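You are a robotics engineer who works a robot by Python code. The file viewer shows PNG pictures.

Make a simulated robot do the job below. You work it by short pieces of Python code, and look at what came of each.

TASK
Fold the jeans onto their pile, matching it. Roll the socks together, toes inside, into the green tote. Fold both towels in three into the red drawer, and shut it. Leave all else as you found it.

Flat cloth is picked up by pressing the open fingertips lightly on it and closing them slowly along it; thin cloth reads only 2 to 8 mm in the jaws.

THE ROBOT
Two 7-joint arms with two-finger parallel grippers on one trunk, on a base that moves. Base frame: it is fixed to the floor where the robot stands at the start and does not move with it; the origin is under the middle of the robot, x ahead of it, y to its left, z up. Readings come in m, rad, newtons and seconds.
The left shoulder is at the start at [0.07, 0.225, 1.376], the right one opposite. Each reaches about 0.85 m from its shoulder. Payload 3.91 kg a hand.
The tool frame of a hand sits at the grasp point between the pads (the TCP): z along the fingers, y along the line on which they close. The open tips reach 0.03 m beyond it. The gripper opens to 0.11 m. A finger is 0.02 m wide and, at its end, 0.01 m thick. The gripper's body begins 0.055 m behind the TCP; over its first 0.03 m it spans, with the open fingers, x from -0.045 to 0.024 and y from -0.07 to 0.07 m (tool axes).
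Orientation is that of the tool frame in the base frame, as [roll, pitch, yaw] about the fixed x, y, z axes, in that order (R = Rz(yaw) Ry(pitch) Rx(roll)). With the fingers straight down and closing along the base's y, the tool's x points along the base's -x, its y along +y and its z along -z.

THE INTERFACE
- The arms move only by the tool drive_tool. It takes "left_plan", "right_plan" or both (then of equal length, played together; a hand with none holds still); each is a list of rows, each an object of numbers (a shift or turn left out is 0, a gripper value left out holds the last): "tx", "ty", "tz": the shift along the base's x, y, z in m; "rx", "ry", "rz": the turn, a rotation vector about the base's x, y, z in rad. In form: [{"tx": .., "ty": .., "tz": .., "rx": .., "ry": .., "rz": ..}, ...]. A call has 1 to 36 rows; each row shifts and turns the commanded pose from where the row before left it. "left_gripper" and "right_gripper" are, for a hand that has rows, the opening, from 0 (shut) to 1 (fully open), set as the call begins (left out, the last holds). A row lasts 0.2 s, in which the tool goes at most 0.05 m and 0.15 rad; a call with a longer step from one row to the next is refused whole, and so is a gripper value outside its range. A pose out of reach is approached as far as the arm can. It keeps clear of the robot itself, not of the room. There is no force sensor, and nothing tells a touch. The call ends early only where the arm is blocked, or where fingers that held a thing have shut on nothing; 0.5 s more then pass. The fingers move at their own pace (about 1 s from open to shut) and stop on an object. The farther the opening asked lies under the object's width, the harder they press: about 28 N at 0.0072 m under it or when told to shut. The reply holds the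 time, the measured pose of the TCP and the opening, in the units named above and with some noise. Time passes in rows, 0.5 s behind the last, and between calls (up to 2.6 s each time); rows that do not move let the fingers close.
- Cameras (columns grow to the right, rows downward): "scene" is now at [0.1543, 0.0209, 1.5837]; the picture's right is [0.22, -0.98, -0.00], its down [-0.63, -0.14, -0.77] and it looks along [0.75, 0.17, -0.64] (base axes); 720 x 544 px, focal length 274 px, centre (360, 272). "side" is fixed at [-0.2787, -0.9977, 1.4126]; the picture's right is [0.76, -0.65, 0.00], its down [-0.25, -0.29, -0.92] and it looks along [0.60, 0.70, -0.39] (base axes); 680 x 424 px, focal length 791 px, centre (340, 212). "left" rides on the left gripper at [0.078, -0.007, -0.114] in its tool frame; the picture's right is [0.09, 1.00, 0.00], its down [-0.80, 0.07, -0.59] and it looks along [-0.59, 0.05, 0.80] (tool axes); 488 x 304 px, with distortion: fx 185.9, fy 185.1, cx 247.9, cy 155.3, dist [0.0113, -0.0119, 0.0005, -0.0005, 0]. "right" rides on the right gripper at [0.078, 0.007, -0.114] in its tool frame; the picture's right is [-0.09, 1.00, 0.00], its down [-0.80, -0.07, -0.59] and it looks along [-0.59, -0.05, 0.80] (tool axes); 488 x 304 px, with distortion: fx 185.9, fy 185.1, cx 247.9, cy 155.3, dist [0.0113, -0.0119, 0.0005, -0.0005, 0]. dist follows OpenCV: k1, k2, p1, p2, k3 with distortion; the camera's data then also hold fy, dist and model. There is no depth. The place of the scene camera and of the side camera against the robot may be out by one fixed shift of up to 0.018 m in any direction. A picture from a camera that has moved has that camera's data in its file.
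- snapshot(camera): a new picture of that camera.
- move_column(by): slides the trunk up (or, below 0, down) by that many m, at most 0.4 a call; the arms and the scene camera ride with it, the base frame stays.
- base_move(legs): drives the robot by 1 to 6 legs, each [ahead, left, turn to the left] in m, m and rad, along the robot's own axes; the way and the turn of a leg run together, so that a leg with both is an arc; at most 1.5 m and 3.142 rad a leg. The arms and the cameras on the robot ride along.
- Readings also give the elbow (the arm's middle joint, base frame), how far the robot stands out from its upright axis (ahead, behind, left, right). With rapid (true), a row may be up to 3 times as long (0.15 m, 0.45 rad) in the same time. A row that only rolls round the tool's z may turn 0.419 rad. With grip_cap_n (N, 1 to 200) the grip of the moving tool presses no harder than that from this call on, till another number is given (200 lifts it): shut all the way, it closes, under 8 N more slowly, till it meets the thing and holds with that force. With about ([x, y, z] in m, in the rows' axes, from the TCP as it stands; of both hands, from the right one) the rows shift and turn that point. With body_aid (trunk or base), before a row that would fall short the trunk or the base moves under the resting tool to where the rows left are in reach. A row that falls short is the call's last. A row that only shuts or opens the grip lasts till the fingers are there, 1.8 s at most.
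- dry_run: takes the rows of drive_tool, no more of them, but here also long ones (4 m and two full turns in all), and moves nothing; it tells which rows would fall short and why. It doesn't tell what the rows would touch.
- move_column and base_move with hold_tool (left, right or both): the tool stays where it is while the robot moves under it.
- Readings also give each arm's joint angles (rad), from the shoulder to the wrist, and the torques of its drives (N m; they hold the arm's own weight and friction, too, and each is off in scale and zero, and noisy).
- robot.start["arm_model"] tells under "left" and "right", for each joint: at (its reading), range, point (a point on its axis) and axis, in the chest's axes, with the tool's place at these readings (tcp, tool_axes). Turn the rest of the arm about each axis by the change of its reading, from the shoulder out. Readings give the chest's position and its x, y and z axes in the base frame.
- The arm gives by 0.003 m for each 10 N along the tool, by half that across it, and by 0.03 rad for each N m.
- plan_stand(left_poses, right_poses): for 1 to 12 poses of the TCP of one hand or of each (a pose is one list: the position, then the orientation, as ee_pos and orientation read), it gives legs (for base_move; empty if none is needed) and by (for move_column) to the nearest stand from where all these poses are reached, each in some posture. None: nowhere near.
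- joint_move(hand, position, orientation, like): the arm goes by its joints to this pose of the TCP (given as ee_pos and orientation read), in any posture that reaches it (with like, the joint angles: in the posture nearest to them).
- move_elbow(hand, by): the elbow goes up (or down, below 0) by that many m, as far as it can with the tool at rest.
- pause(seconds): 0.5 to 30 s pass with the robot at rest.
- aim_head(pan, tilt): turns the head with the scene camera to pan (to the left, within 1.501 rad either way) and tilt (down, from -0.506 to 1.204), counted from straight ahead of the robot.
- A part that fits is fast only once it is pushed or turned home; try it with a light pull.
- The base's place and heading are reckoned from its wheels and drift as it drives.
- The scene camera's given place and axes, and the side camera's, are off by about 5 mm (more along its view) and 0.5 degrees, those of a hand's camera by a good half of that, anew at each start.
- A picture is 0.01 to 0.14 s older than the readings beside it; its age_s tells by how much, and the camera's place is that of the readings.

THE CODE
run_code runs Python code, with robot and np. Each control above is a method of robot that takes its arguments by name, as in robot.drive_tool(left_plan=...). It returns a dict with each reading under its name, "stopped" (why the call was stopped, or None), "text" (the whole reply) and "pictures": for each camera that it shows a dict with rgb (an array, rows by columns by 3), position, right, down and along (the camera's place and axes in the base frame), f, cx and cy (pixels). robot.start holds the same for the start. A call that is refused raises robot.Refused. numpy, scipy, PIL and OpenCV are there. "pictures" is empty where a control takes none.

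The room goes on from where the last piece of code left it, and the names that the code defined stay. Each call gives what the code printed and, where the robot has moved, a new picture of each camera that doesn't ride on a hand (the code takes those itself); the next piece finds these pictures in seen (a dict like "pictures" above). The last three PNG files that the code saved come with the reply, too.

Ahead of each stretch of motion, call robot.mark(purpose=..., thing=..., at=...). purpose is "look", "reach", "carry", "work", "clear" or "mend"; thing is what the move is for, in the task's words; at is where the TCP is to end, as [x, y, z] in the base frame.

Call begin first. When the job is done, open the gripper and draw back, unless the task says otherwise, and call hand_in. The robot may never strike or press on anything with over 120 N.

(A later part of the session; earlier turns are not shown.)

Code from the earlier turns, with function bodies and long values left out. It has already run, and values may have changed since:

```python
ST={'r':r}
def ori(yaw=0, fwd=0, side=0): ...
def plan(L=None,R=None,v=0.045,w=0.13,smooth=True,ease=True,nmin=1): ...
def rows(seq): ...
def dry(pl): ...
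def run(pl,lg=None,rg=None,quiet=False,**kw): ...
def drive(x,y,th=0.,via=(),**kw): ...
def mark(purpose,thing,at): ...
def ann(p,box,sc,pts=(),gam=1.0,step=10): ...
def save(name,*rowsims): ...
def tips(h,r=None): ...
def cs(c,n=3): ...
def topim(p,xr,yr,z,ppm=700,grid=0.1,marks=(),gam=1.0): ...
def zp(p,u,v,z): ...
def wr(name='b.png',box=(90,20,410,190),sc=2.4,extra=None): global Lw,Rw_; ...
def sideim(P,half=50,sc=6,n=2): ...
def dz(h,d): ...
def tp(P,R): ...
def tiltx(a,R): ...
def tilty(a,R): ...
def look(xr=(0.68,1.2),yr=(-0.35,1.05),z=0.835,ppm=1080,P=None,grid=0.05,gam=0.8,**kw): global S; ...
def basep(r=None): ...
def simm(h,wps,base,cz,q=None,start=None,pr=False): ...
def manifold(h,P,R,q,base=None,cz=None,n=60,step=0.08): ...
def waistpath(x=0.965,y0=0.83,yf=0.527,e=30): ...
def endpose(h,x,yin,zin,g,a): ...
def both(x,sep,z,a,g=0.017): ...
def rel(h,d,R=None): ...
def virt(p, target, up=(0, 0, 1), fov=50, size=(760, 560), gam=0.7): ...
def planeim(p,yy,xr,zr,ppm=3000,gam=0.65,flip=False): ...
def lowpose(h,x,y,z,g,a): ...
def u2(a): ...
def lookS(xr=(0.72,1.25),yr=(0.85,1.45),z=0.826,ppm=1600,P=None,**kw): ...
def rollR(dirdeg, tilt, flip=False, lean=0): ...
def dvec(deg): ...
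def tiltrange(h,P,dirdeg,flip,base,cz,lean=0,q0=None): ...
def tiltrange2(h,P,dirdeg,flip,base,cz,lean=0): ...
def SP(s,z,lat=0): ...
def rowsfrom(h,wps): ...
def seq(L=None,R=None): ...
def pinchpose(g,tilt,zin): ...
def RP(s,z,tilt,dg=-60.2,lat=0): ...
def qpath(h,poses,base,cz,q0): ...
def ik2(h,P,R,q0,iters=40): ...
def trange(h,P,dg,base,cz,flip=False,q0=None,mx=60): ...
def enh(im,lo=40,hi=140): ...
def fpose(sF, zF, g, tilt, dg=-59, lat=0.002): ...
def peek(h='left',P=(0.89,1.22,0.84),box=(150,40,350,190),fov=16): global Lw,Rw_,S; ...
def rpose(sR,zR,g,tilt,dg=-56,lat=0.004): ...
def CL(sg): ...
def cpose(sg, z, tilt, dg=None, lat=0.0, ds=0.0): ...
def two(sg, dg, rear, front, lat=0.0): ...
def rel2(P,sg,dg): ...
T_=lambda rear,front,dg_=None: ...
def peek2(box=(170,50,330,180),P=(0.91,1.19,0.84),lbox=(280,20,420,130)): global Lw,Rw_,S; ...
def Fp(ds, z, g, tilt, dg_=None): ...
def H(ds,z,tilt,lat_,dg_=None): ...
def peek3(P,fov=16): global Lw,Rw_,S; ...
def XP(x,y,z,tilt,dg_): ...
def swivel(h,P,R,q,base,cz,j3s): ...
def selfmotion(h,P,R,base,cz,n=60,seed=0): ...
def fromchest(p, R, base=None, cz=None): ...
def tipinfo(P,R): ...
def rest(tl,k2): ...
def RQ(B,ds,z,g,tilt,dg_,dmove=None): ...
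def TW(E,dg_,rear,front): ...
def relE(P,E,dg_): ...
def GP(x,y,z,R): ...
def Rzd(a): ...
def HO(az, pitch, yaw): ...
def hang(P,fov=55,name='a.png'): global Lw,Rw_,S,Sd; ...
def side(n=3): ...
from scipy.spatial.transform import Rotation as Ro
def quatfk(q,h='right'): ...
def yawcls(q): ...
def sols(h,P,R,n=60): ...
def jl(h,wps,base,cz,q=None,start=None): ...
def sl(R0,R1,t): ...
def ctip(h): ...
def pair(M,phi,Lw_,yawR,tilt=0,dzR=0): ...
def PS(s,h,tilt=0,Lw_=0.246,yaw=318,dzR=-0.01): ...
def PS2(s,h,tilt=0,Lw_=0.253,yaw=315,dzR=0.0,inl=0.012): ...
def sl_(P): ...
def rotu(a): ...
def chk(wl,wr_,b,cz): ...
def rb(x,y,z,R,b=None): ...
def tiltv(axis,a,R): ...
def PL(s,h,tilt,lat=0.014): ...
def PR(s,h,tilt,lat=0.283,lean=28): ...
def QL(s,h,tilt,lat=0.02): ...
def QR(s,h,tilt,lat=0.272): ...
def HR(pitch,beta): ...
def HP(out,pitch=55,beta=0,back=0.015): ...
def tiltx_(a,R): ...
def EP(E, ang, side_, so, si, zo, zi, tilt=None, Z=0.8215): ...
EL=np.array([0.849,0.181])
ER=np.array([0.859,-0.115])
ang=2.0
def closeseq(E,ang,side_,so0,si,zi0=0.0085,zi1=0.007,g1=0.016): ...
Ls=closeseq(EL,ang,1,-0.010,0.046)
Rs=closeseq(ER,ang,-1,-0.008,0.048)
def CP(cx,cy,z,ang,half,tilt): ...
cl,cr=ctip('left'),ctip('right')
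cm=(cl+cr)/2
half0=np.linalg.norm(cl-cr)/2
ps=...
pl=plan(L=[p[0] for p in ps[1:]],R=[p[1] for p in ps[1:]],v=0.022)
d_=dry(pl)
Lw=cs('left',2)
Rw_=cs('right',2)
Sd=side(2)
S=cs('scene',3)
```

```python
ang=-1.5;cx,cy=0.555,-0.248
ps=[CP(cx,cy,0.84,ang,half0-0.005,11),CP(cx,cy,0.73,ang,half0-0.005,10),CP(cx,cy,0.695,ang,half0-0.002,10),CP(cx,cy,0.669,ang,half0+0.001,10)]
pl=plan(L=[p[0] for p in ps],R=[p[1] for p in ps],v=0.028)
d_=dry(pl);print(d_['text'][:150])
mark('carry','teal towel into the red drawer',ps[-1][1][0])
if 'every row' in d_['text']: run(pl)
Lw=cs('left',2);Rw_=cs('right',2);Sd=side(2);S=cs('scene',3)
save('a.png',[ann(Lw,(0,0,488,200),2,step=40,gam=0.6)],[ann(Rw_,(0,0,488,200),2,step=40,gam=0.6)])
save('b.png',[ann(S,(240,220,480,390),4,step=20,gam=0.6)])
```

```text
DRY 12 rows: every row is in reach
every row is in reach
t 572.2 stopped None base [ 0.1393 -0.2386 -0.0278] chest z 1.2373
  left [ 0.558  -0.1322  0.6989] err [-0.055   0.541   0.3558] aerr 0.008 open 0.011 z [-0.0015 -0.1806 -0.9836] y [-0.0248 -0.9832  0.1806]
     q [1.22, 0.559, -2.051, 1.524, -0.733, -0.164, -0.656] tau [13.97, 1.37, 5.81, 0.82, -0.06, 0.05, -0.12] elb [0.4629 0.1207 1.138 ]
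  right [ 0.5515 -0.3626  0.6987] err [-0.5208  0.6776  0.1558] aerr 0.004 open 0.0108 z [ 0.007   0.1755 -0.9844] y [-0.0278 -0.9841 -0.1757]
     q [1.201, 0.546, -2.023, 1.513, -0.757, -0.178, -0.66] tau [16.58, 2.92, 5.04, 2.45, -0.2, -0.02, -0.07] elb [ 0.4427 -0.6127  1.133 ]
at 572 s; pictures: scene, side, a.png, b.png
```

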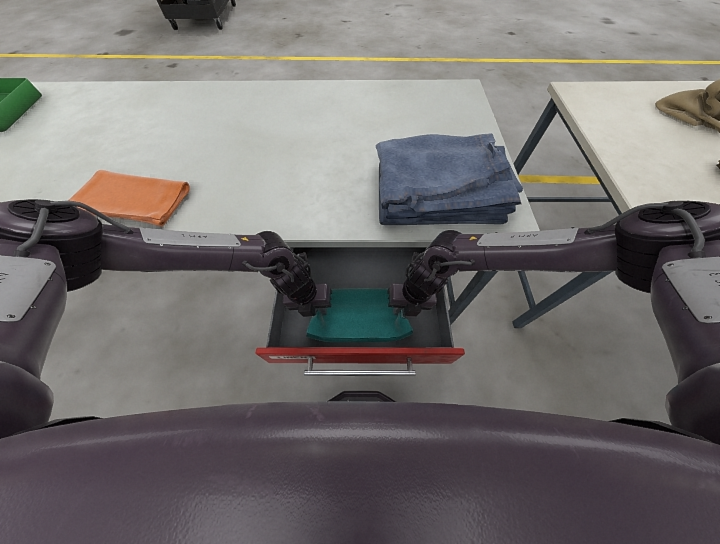

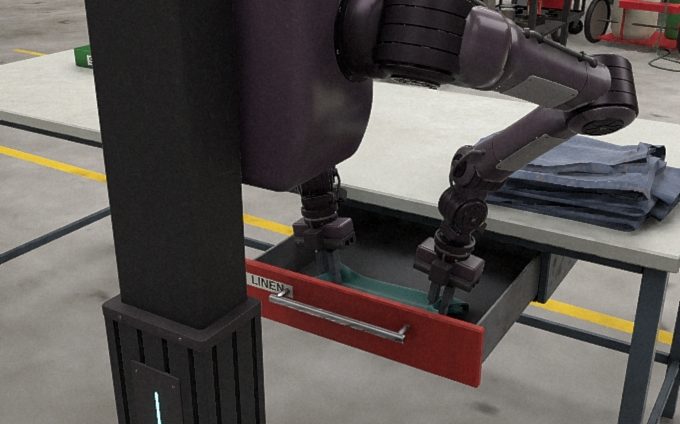

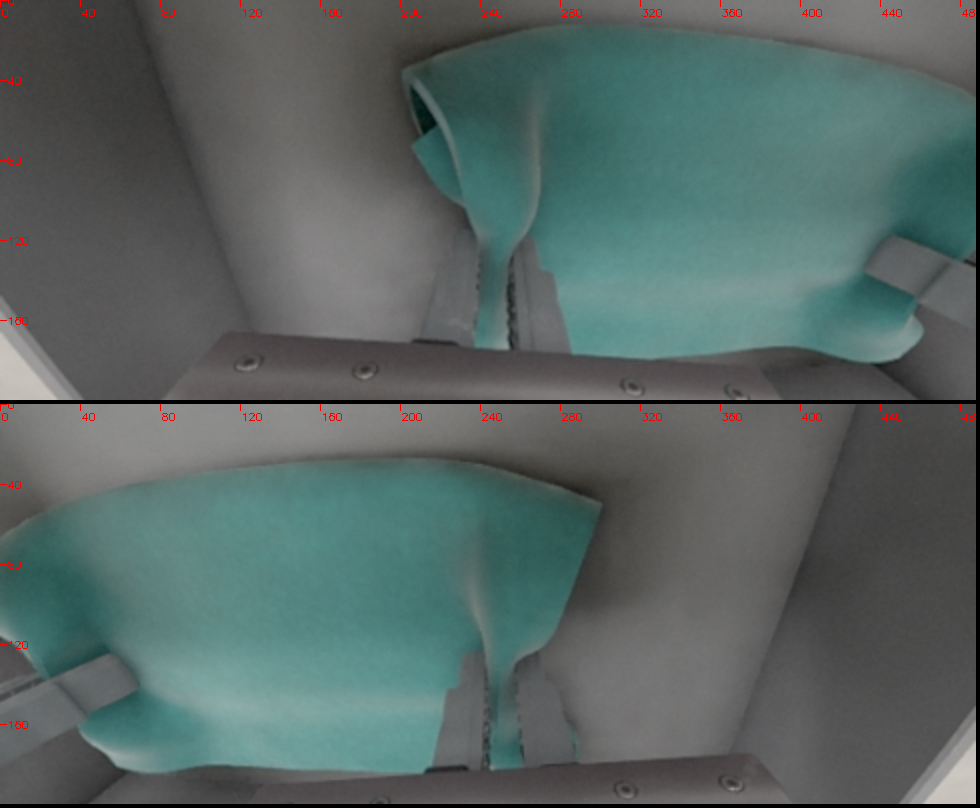

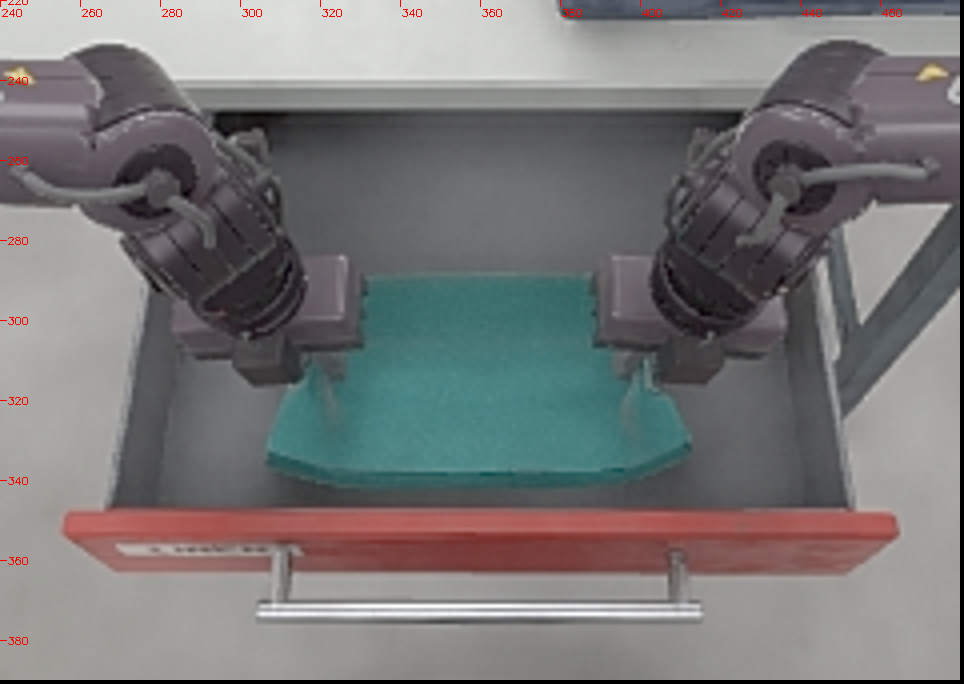

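```python
for z in (0.645,0.65,0.655,0.66): print(z,np.round(zp(Lw,70,5,z),3),np.round(zp(Lw,124,160,z),3),np.round(zp(Rw_,424,5,z),3),np.round(zp(Rw_,368,170,z),3))
ps=[CP(cx,cy,0.669,ang,half0+0.002,9),CP(cx,cy,0.670,ang,half0+0.006,7.5),CP(cx,cy,0.672,ang,half0+0.011,6),CP(cx,cy,0.676,ang,half0+0.014,5),CP(cx,cy,0.682,ang,half0+0.015,5)]
mark('clear','teal towel: let go',CP(cx,cy,0.92,ang,0.135,8)[1][0])
run(seq([p[0] for p in ps],[p[1] for p in ps]),lg=0.052,rg=0.052,quiet=True)
Lw=cs('left',2);Rw_=cs('right',2)
save('a.png',[ann(Lw,(0,0,488,200),2,step=40,gam=0.6)],[ann(Rw_,(0,0,488,200),2,step=40,gam=0.6)])
```

```text
0.645 [ 0.632 -0.029  0.645] [ 0.512 -0.024  0.645] [ 0.628 -0.471  0.645] [ 0.493 -0.47   0.645]
0.65 [ 0.632 -0.031  0.65 ] [ 0.516 -0.026  0.65 ] [ 0.629 -0.468  0.65 ] [ 0.497 -0.467  0.65 ]
0.655 [ 0.632 -0.034  0.655] [ 0.519 -0.029  0.655] [ 0.629 -0.466  0.655] [ 0.501 -0.465  0.655]
0.66 [ 0.632 -0.036  0.66 ] [ 0.523 -0.032  0.66 ] [ 0.629 -0.463  0.66 ] [ 0.506 -0.463  0.66 ]
at 574 s; pictures: scene, side, a.png
```

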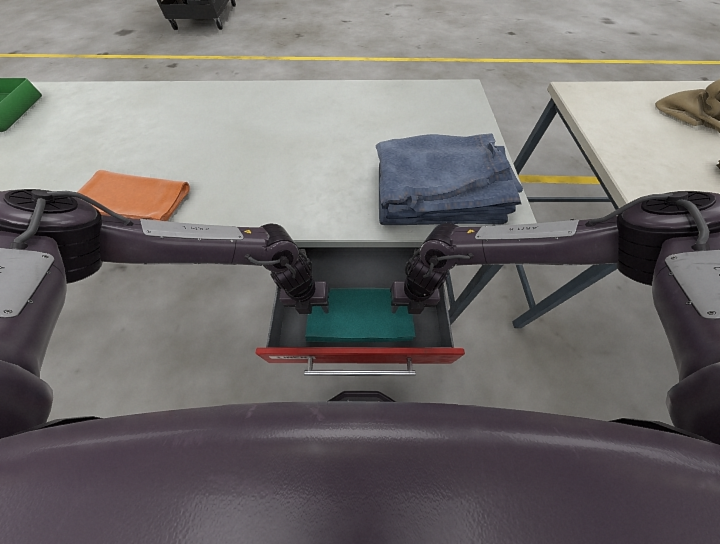

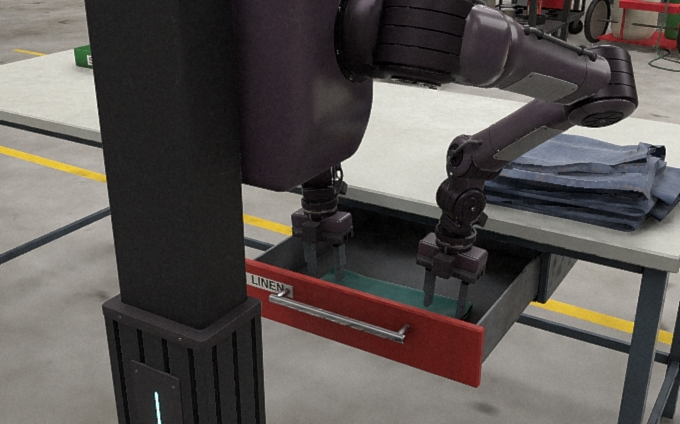

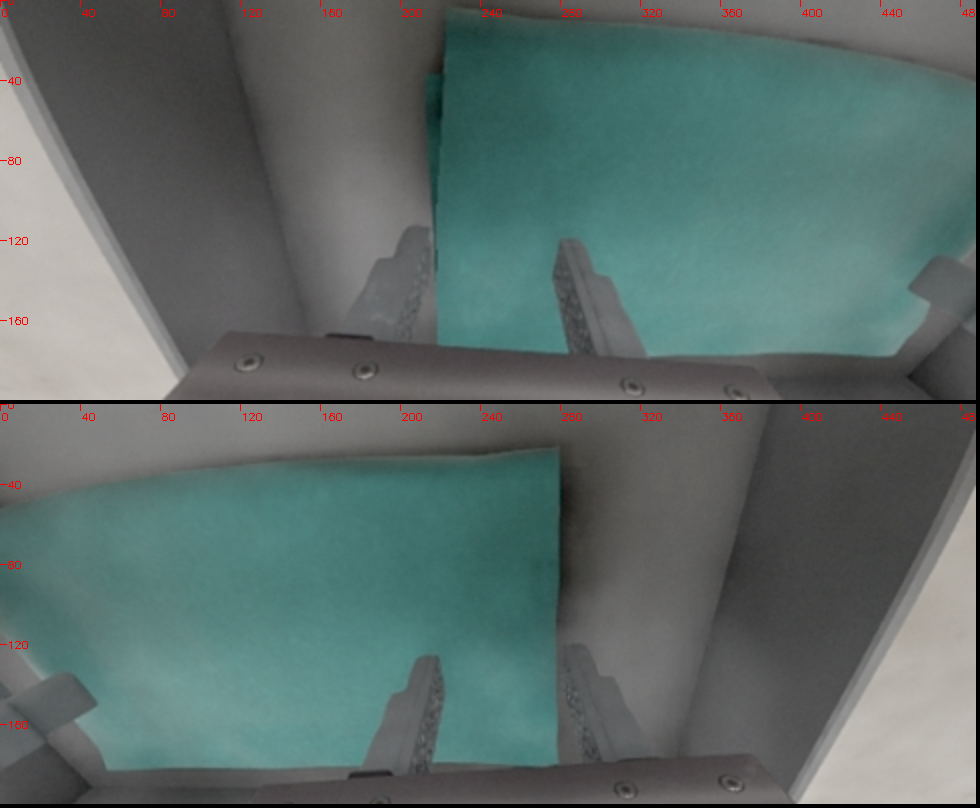

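```python
ps=[CP(cx,cy,0.78,ang,0.126,5),CP(cx+0.005,cy,0.87,ang,0.13,7),CP(cx+0.015,cy,0.915,ang,0.132,8)]
pl=plan(L=[p[0] for p in ps],R=[p[1] for p in ps],v=0.045)
d_=dry(pl);print(d_['text'][:150])
if 'every row' in d_['text']:
    run(pl,lg=0.056,rg=0.056,quiet=True)
    S=cs('scene',3)
    save('a.png',[topim(S,(0.35,0.8),(-0.55,0.05),0.668,1500)])
    mark('reach','orange towel, both ends',(0.825,0.29,0.945))
    drive(0.43,0.515,np.radians(-12),via=[(0.24,0.15,np.radians(-6))])
S=cs('scene',3);Lw=cs('left',2);Rw_=cs('right',2)
save('b.png',[topim(Lw,(0.7,1.0),(0.4,0.68),0.83,1900),topim(Rw_,(0.7,1.0),(0.15,0.43),0.83,1900)])
save('c.png',[Lw['rgb'],Rw_['rgb']])
```

```text
DRY 8 rows: every row is in reach
every row is in reach
t 581.1 stopped None base [ 0.4319  0.5049 -0.2176] chest z 1.2361
  left [0.8828 0.5476 0.9452] err [0. 0. 0.] aerr 0.000 open 0.0561 z [-0.0309 -0.1326 -0.9907] y [-0.2107 -0.968   0.1362]
     q [1.714, 0.782, -1.838, 1.97, -1.25, 0.079, -0.384] tau [12.96, 0.04, 7.46, -1.27, 0.33, 0.17, -0.11] elb [0.8102 0.8563 1.263 ]
  right [0.8235 0.2819 0.9447] err [0. 0. 0.] aerr 0.000 open 0.0561 z [ 0.0328  0.1373 -0.99  ] y [-0.2164 -0.9661 -0.1411]
     q [1.691, 0.775, -1.81, 1.97, -1.262, 0.065, -0.377] tau [15.77, 0.11, 7.52, 0.5, 0.18, 0.18, -0.09] elb [0.6304 0.0316 1.259 ]
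at 581 s; pictures: scene, side, a.png, b.png, c.png
```

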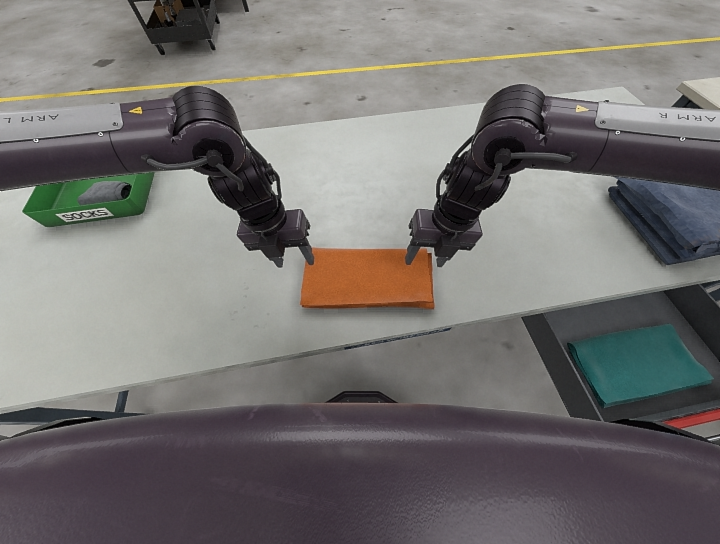

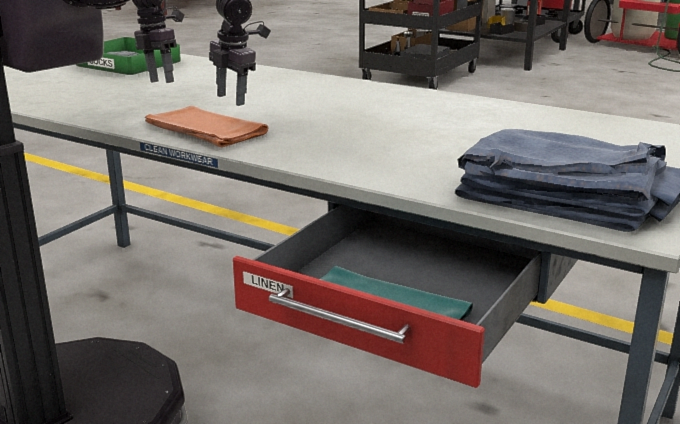

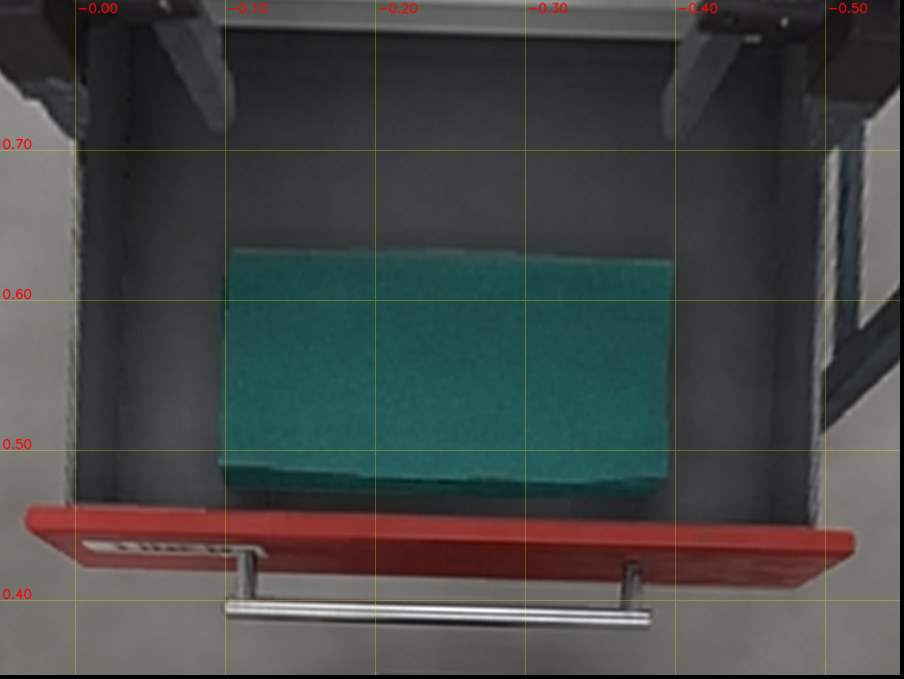

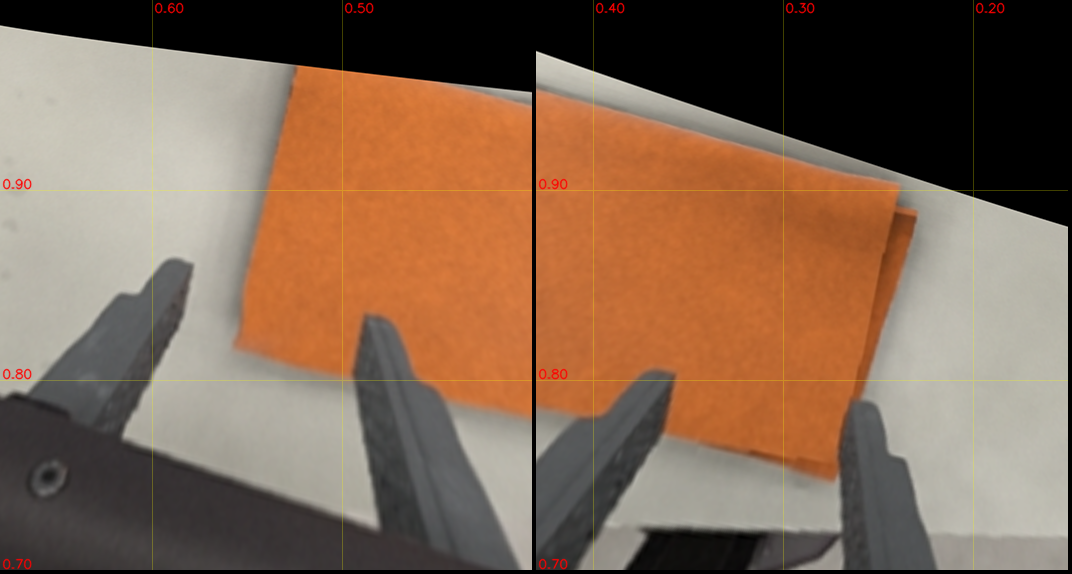

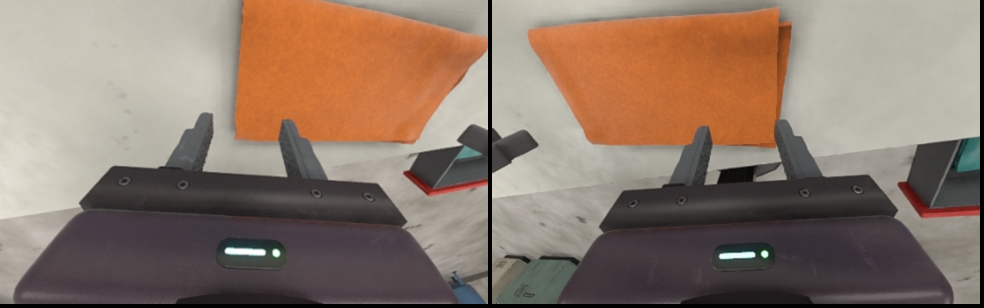

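```python
EL=np.array([0.893,0.540]);ER=np.array([0.826,0.2555]);ang=-13.0
a0=[EP(EL,ang,1,-0.008,0.048,0.025,0.034),EP(EL,ang,1,-0.008,0.048,-0.0005,0.009)]
b0_=[EP(ER,ang,-1,-0.013,0.045,0.025,0.034),EP(ER,ang,-1,-0.013,0.045,-0.0005,0.009)]
pl=plan(L=a0,R=b0_,v=0.018)
d_=dry(pl);print(d_['text'][:150])
if 'every row' in d_['text']: run(pl,lg=0.056,rg=0.059,quiet=True)
print([np.round(t,4) for t in tips('left')],[np.round(t,4) for t in tips('right')])
Lw=cs('left',2);Rw_=cs('right',2);Sd=side(2)
save('a.png',[ann(Lw,(150,20,350,190),3,step=20,gam=0.8),ann(Rw_,(150,20,350,190),3,step=20,gam=0.8)])
save('c.png',[ann(Sd,(110,60,320,170),4,step=20,gam=0.7)])
```

```text
DRY 8 rows: every row is in reach
every row is in reach
[array([0.8851, 0.5515, 0.8227]), array([0.8728, 0.4974, 0.8307]), array([0.9046, 0.5471, 0.8227]), array([0.8923, 0.4929, 0.8308])] [array([0.8274, 0.3035, 0.8308]), array([0.8141, 0.2464, 0.8228]), array([0.8469, 0.299 , 0.8307]), array([0.8336, 0.2418, 0.8228])]
at 583 s; pictures: scene, side, a.png, c.png
```

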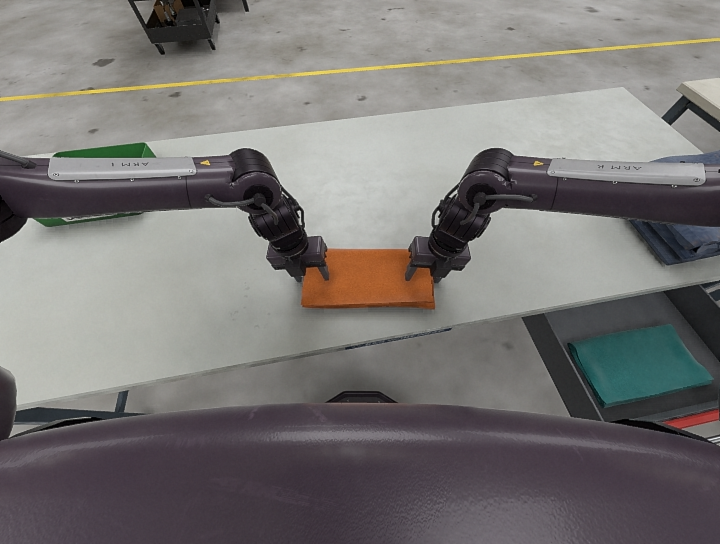

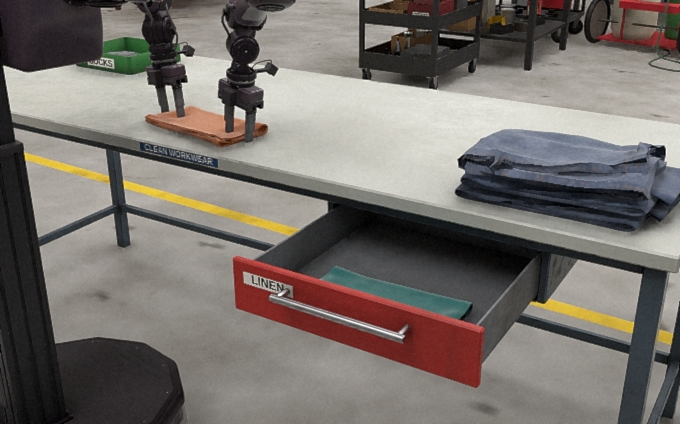

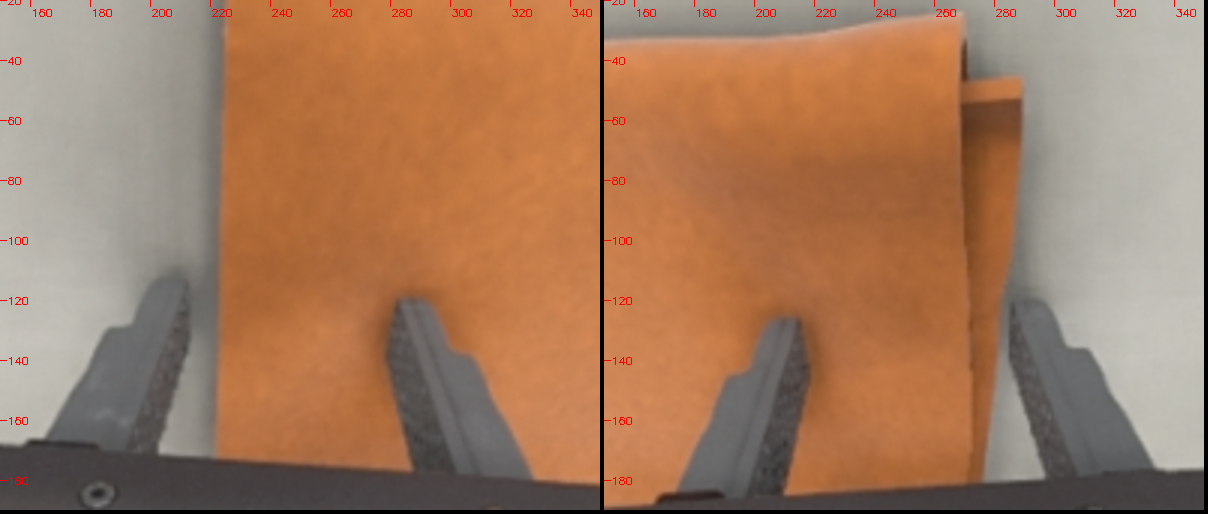

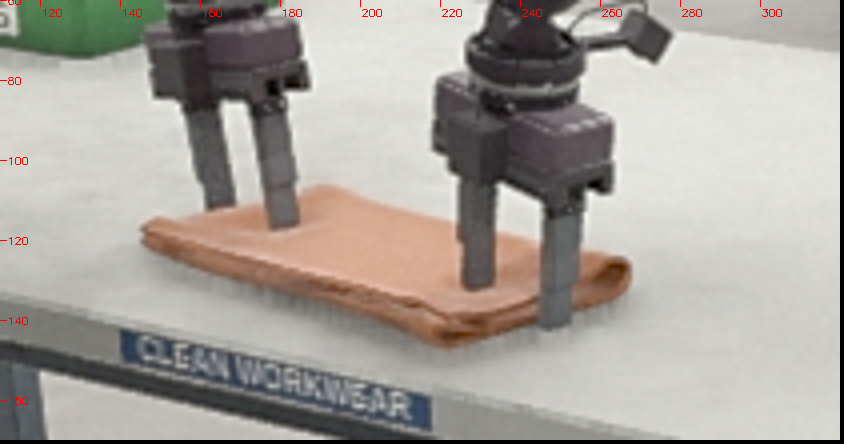

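```python
Ls=closeseq(EL,ang,1,-0.008,0.048,0.009,0.0075);Rs=closeseq(ER,ang,-1,-0.013,0.045,0.009,0.0075)
run(seq(Ls,Rs),lg=0,rg=0,grip_cap_n=22)
Lw=cs('left',2);Rw_=cs('right',2);Sd=side(2)
save('a.png',[ann(Lw,(150,20,350,190),3,step=20,gam=0.8),ann(Rw_,(150,20,350,190),3,step=20,gam=0.8)])
save('c.png',[ann(Sd,(110,60,320,170),4,step=20,gam=0.7)])
```

```text
t 584.6 stopped None base [ 0.4322  0.5069 -0.2176] chest z 1.2361
  left [0.8864 0.5091 0.8569] err [0.8586 1.2924 0.5559] aerr 0.008 open 0.0183 z [-0.0545 -0.231  -0.9714] y [-0.215  -0.9474  0.2373]
     q [1.497, 0.684, -1.883, 1.798, -1.021, -0.024, -0.496] tau [13.34, 0.71, 6.8, 0.03, 0.2, 0.1, -0.12] elb [0.8237 0.8299 1.212 ]
  right [0.8338 0.2862 0.8573] err [0.9946 1.3632 0.9559] aerr 0.002 open 0.0143 z [ 0.0535  0.2242 -0.9731] y [-0.2172 -0.9485 -0.2305]
     q [1.487, 0.775, -1.869, 1.833, -1.037, -0.037, -0.539] tau [15.36, 1.98, 6.17, 1.59, 0.22, 0.22, -0.11] elb [0.6304 0.0316 1.211 ]
at 585 s; pictures: scene, side, a.png, c.png
```

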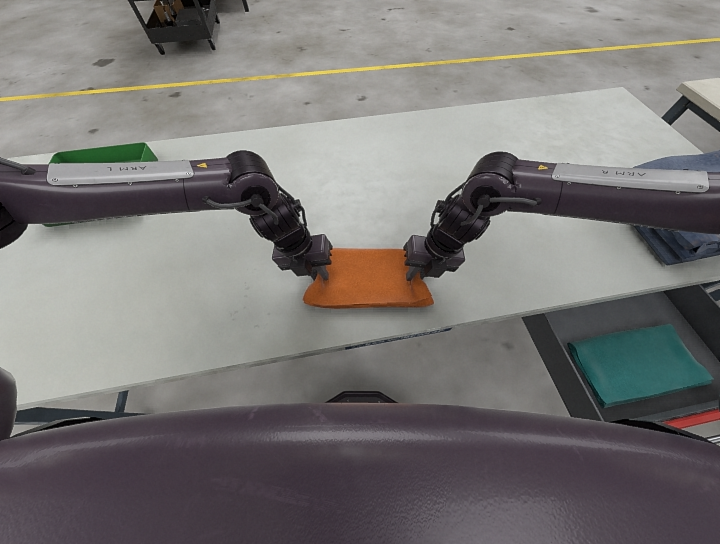

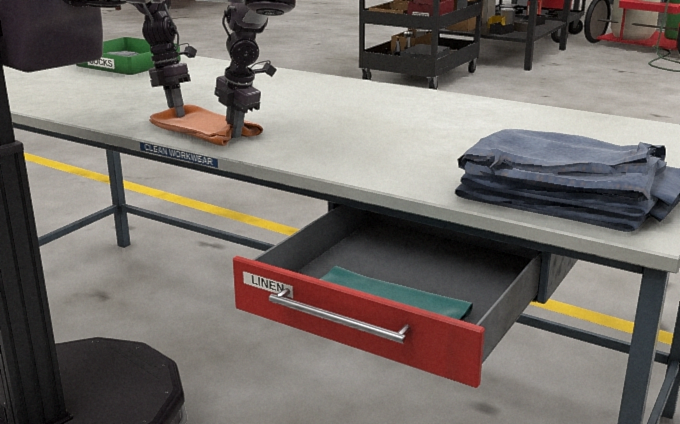

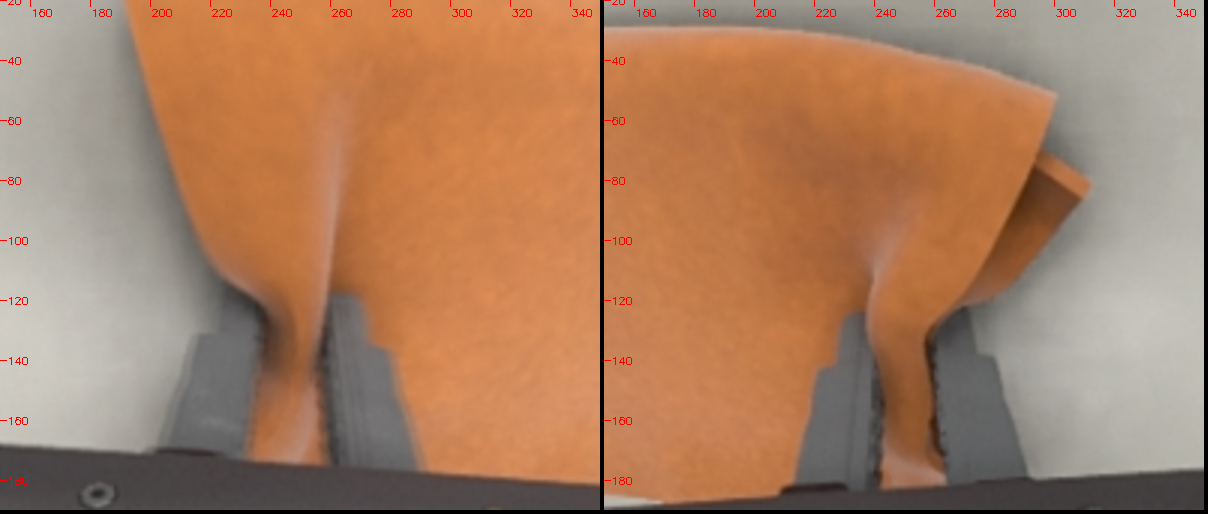

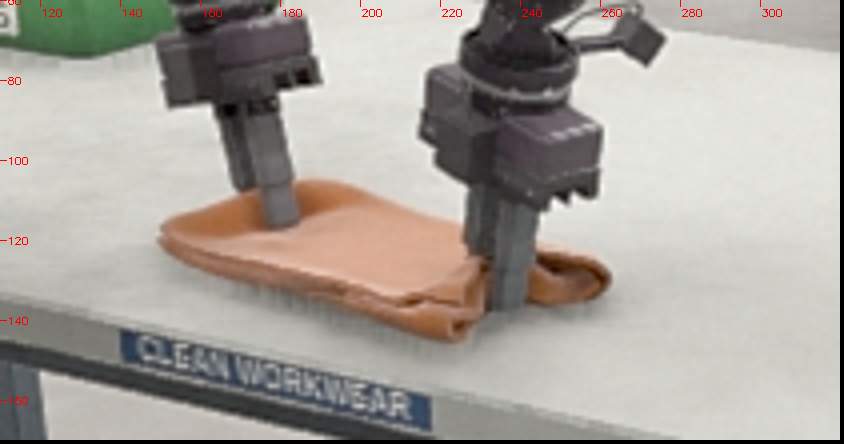

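```python
cl,cr=ctip('left'),ctip('right');cm=(cl+cr)/2;half0=np.linalg.norm(cl-cr)/2;print(cm,half0)
fw=np.array([np.cos(np.radians(ang)),np.sin(np.radians(ang))])
ps=[CP(cm[0],cm[1],cm[2]+0.003,ang,half0,13),CP(cm[0],cm[1],cm[2]+0.03,ang,half0-0.003,13),CP(*(cm[:2]-0.008*fw),0.89,ang,half0-0.004,12),CP(*(cm[:2]-0.025*fw),0.92,ang,half0-0.004,12)]
mark('carry','orange towel to the red drawer',ps[-1][1][0])
run(seq([ps[0][0]]*2,[ps[0][1]]*2),lg=0,rg=0,grip_cap_n=22,quiet=True)
print(ST['r']['left_opening'],ST['r']['right_opening'])
pl=plan(L=[p[0] for p in ps[1:]],R=[p[1] for p in ps[1:]],v=0.02)
d_=dry(pl);print(d_['text'][:150])
if 'every row' in d_['text']: run(pl)
Lw=cs('left',2);Rw_=cs('right',2);Sd=side(2);S=cs('scene',2)
save('a.png',[Lw['rgb'],Rw_['rgb']])
save('c.png',[ann(Sd,(100,30,320,170),4,step=20,gam=0.7)])
```

```text
[0.8592 0.3963 0.8272] 0.1076419172219221
0.0125 0.0134
DRY 6 rows: every row is in reach
every row is in reach
t 587.4 stopped None base [ 0.4323  0.5071 -0.2175] chest z 1.2361
  left [0.86   0.5106 0.9497] err [0.4617 1.5797 0.3556] aerr 0.004 open 0.0121 z [-0.0485 -0.2044 -0.9777] y [-0.2164 -0.9534  0.21  ]
     q [1.676, 0.737, -1.784, 2.009, -1.206, 0.072, -0.304] tau [13.69, -0.78, 7.78, -1.05, 0.35, 0.19, -0.03] elb [0.8182 0.8438 1.257 ]
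  right [0.8101 0.2967 0.9498] err [0.0224 1.9    0.4556] aerr 0.003 open 0.013 z [ 0.0489  0.2043 -0.9777] y [-0.2183 -0.953  -0.21  ]
     q [1.672, 0.833, -1.782, 2.046, -1.22, 0.066, -0.351] tau [15.88, 0.95, 7.43, 0.55, 0.13, 0.17, -0.05] elb [0.6173 0.0217 1.254 ]
at 588 s; pictures: scene, side, a.png, c.png
```

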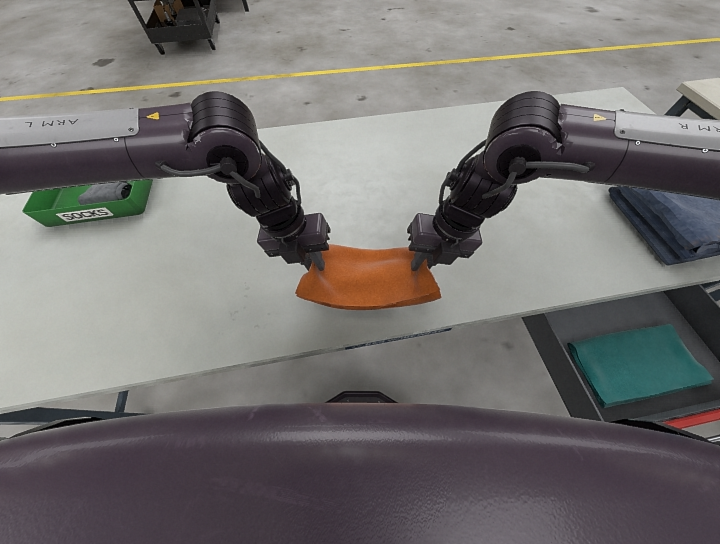

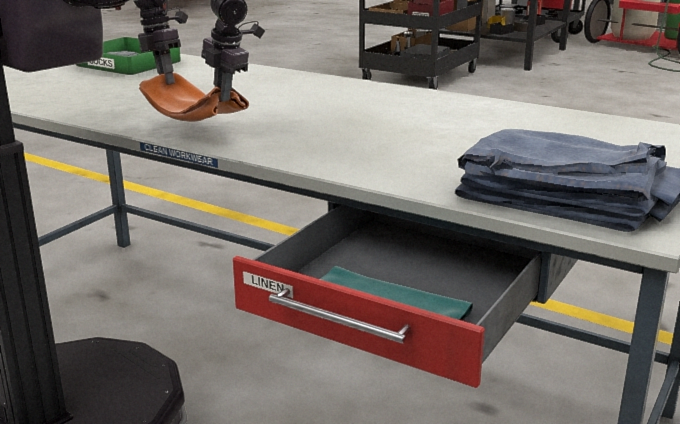

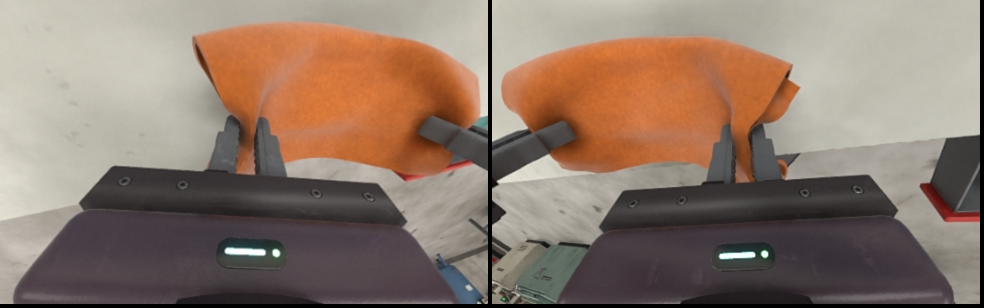

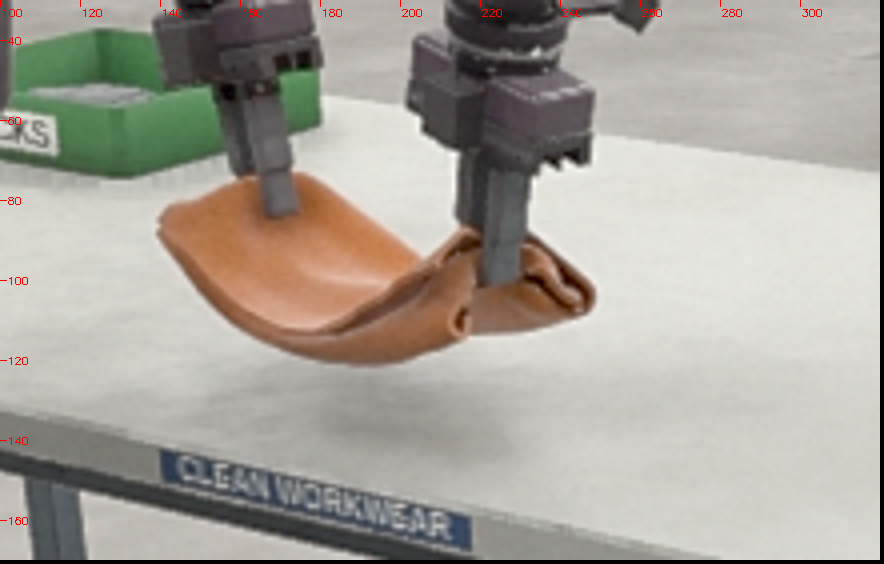

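```python
mark('carry','orange towel to the red drawer',(0.555,-0.36,0.95))
drive(0.143,-0.235,np.radians(-1.2),via=[(0.24,0.15,np.radians(-6))])
Lw=cs('left',2);Rw_=cs('right',2);Sd=side(2);S=cs('scene',3)
save('a.png',[Lw['rgb'],Rw_['rgb']])
save('b.png',[topim(S,(0.35,0.8),(-0.55,0.05),0.668,1500)])
save('c.png',[topim(Lw,(0.35,0.8),(-0.25,0.05),0.745,1500),topim(Rw_,(0.35,0.8),(-0.55,-0.25),0.745,1500)])
```

```text
t 592.8 stopped None base [ 0.1442 -0.2345 -0.0187] chest z 1.2361
  left [ 0.5631 -0.1464  0.9484] err [0. 0. 0.] aerr 0.000 open 0.0101 z [-0.0085 -0.2108 -0.9775] y [-0.0254 -0.9772  0.211 ]
     q [1.672, 0.738, -1.785, 2.007, -1.206, 0.072, -0.309] tau [13.59, -1.09, 7.91, -0.89, 0.34, 0.04, 0.06] elb [0.4547 0.1706 1.256 ]
  right [ 0.5565 -0.3666  0.9494] err [0. 0. 0.] aerr 0.000 open 0.013 z [ 0.0058  0.2031 -0.9791] y [-0.028  -0.9787 -0.2032]
     q [1.672, 0.827, -1.782, 2.042, -1.223, 0.066, -0.349] tau [15.98, 1.68, 6.66, 0.95, 0.23, 0.13, -0.11] elb [ 0.4218 -0.6744  1.254 ]
at 593 s; pictures: scene, side, a.png, b.png, c.png
```

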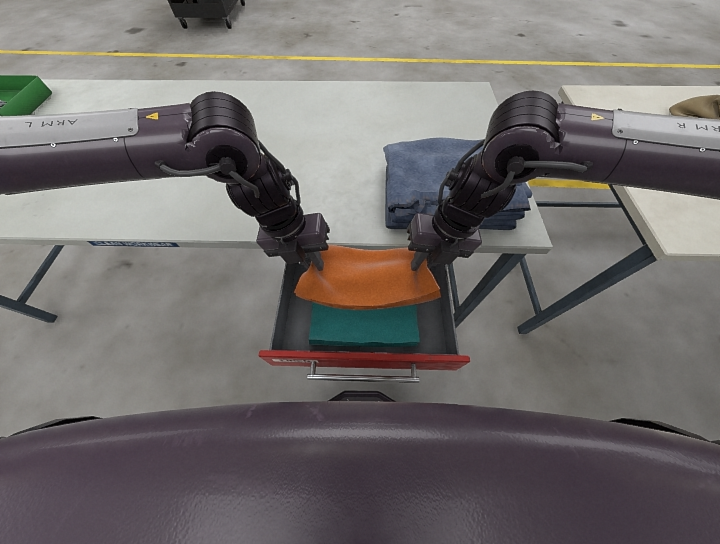

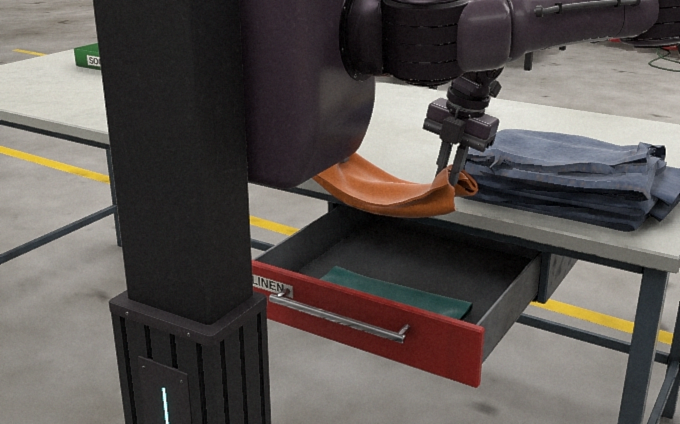

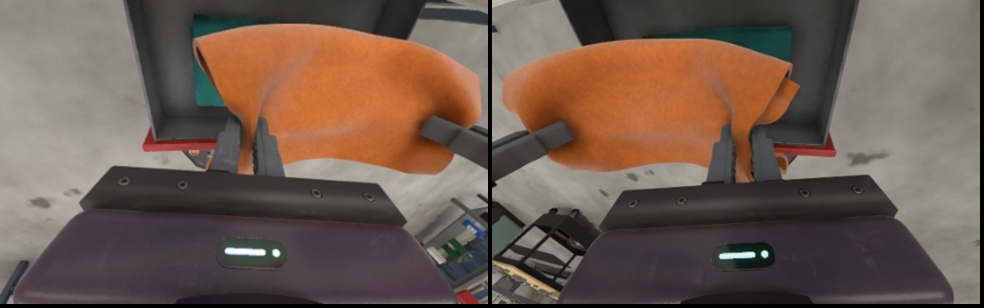

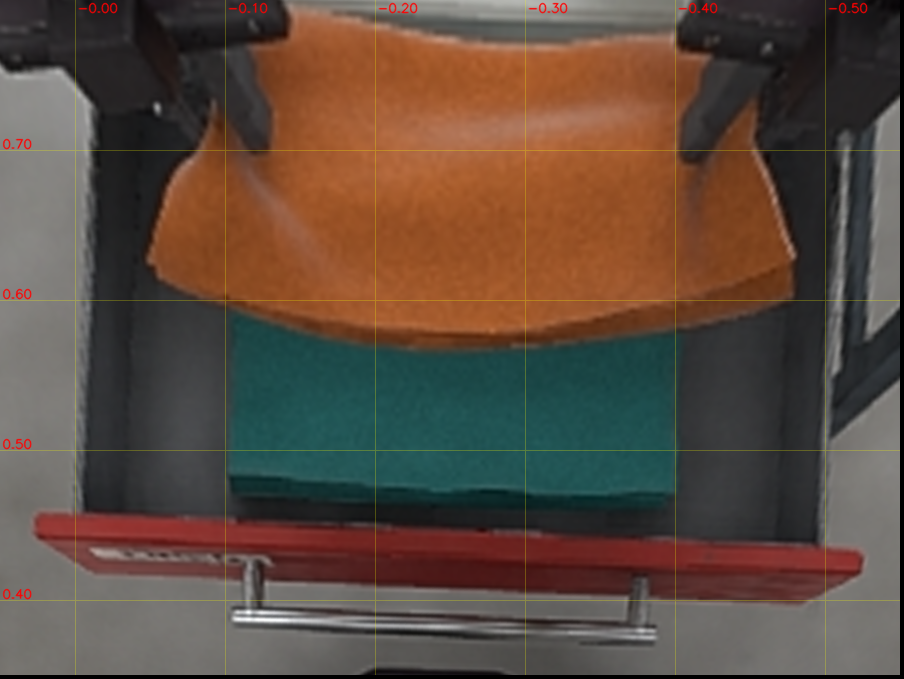

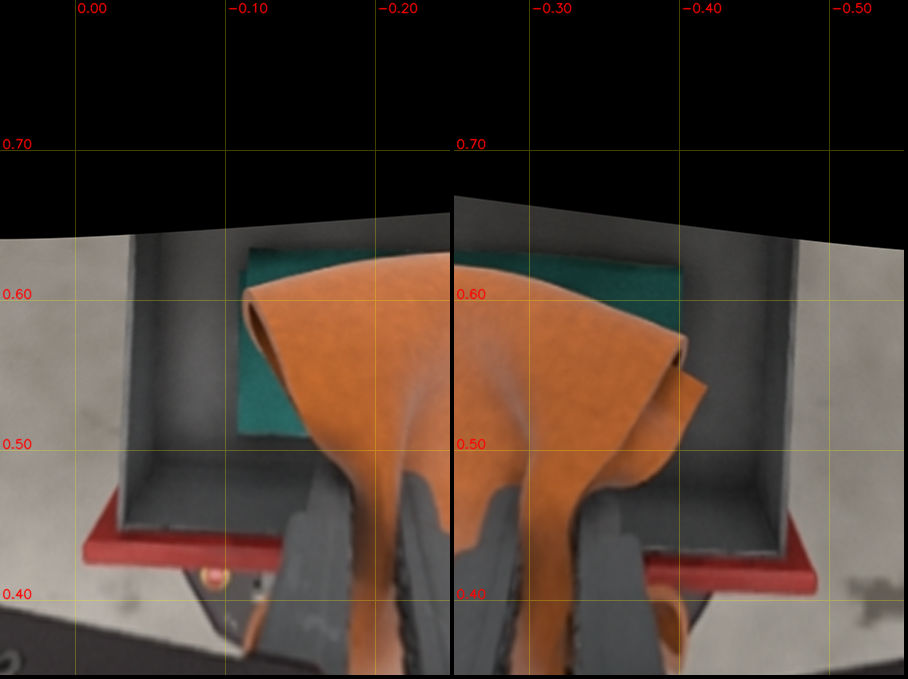

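```python
ang=-2.4;cx,cy=0.550,-0.2545
ps=[CP(cx+0.002,cy,0.84,ang,half0-0.004,11),CP(cx,cy,0.745,ang,half0-0.004,10),CP(cx,cy,0.708,ang,half0-0.001,10),CP(cx,cy,0.682,ang,half0+0.002,10)]
pl=plan(L=[p[0] for p in ps],R=[p[1] for p in ps],v=0.028)
d_=dry(pl);print(d_['text'][:150])
mark('carry','orange towel into the red drawer',ps[-1][1][0])
if 'every row' in d_['text']: run(pl)
Lw=cs('left',2);Rw_=cs('right',2);Sd=side(2);S=cs('scene',3)
save('a.png',[ann(Lw,(0,0,488,200),2,step=40,gam=0.6)],[ann(Rw_,(0,0,488,200),2,step=40,gam=0.6)])
save('b.png',[ann(S,(240,220,480,390),4,step=20,gam=0.6)])
```

```text
DRY 11 rows: every row is in reach
every row is in reach
t 596.4 stopped None base [ 0.144  -0.2369 -0.0189] chest z 1.2365
  left [ 0.5549 -0.1412  0.7121] err [ 0.0808 -1.4645  0.5558] aerr 0.004 open 0.0103 z [-0.0076 -0.1775 -0.9841] y [-0.0419 -0.9832  0.1776]
     q [1.234, 0.546, -2.028, 1.569, -0.78, -0.185, -0.634] tau [13.4, 0.1, 5.78, 1.13, 0.14, 0.02, -0.04] elb [0.4676 0.1226 1.1409]
  right [ 0.5446 -0.3713  0.7115] err [-0.5562 -2.0397 -0.0442] aerr 0.002 open 0.013 z [ 0.0054  0.1736 -0.9848] y [-0.0423 -0.9839 -0.1737]
     q [1.215, 0.625, -2.011, 1.607, -0.778, -0.208, -0.642] tau [15.98, 2.75, 5.19, 2.69, -0.08, -0.05, -0.06] elb [ 0.4404 -0.6287  1.14  ]
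at 597 s; pictures: scene, side, a.png, b.png
```

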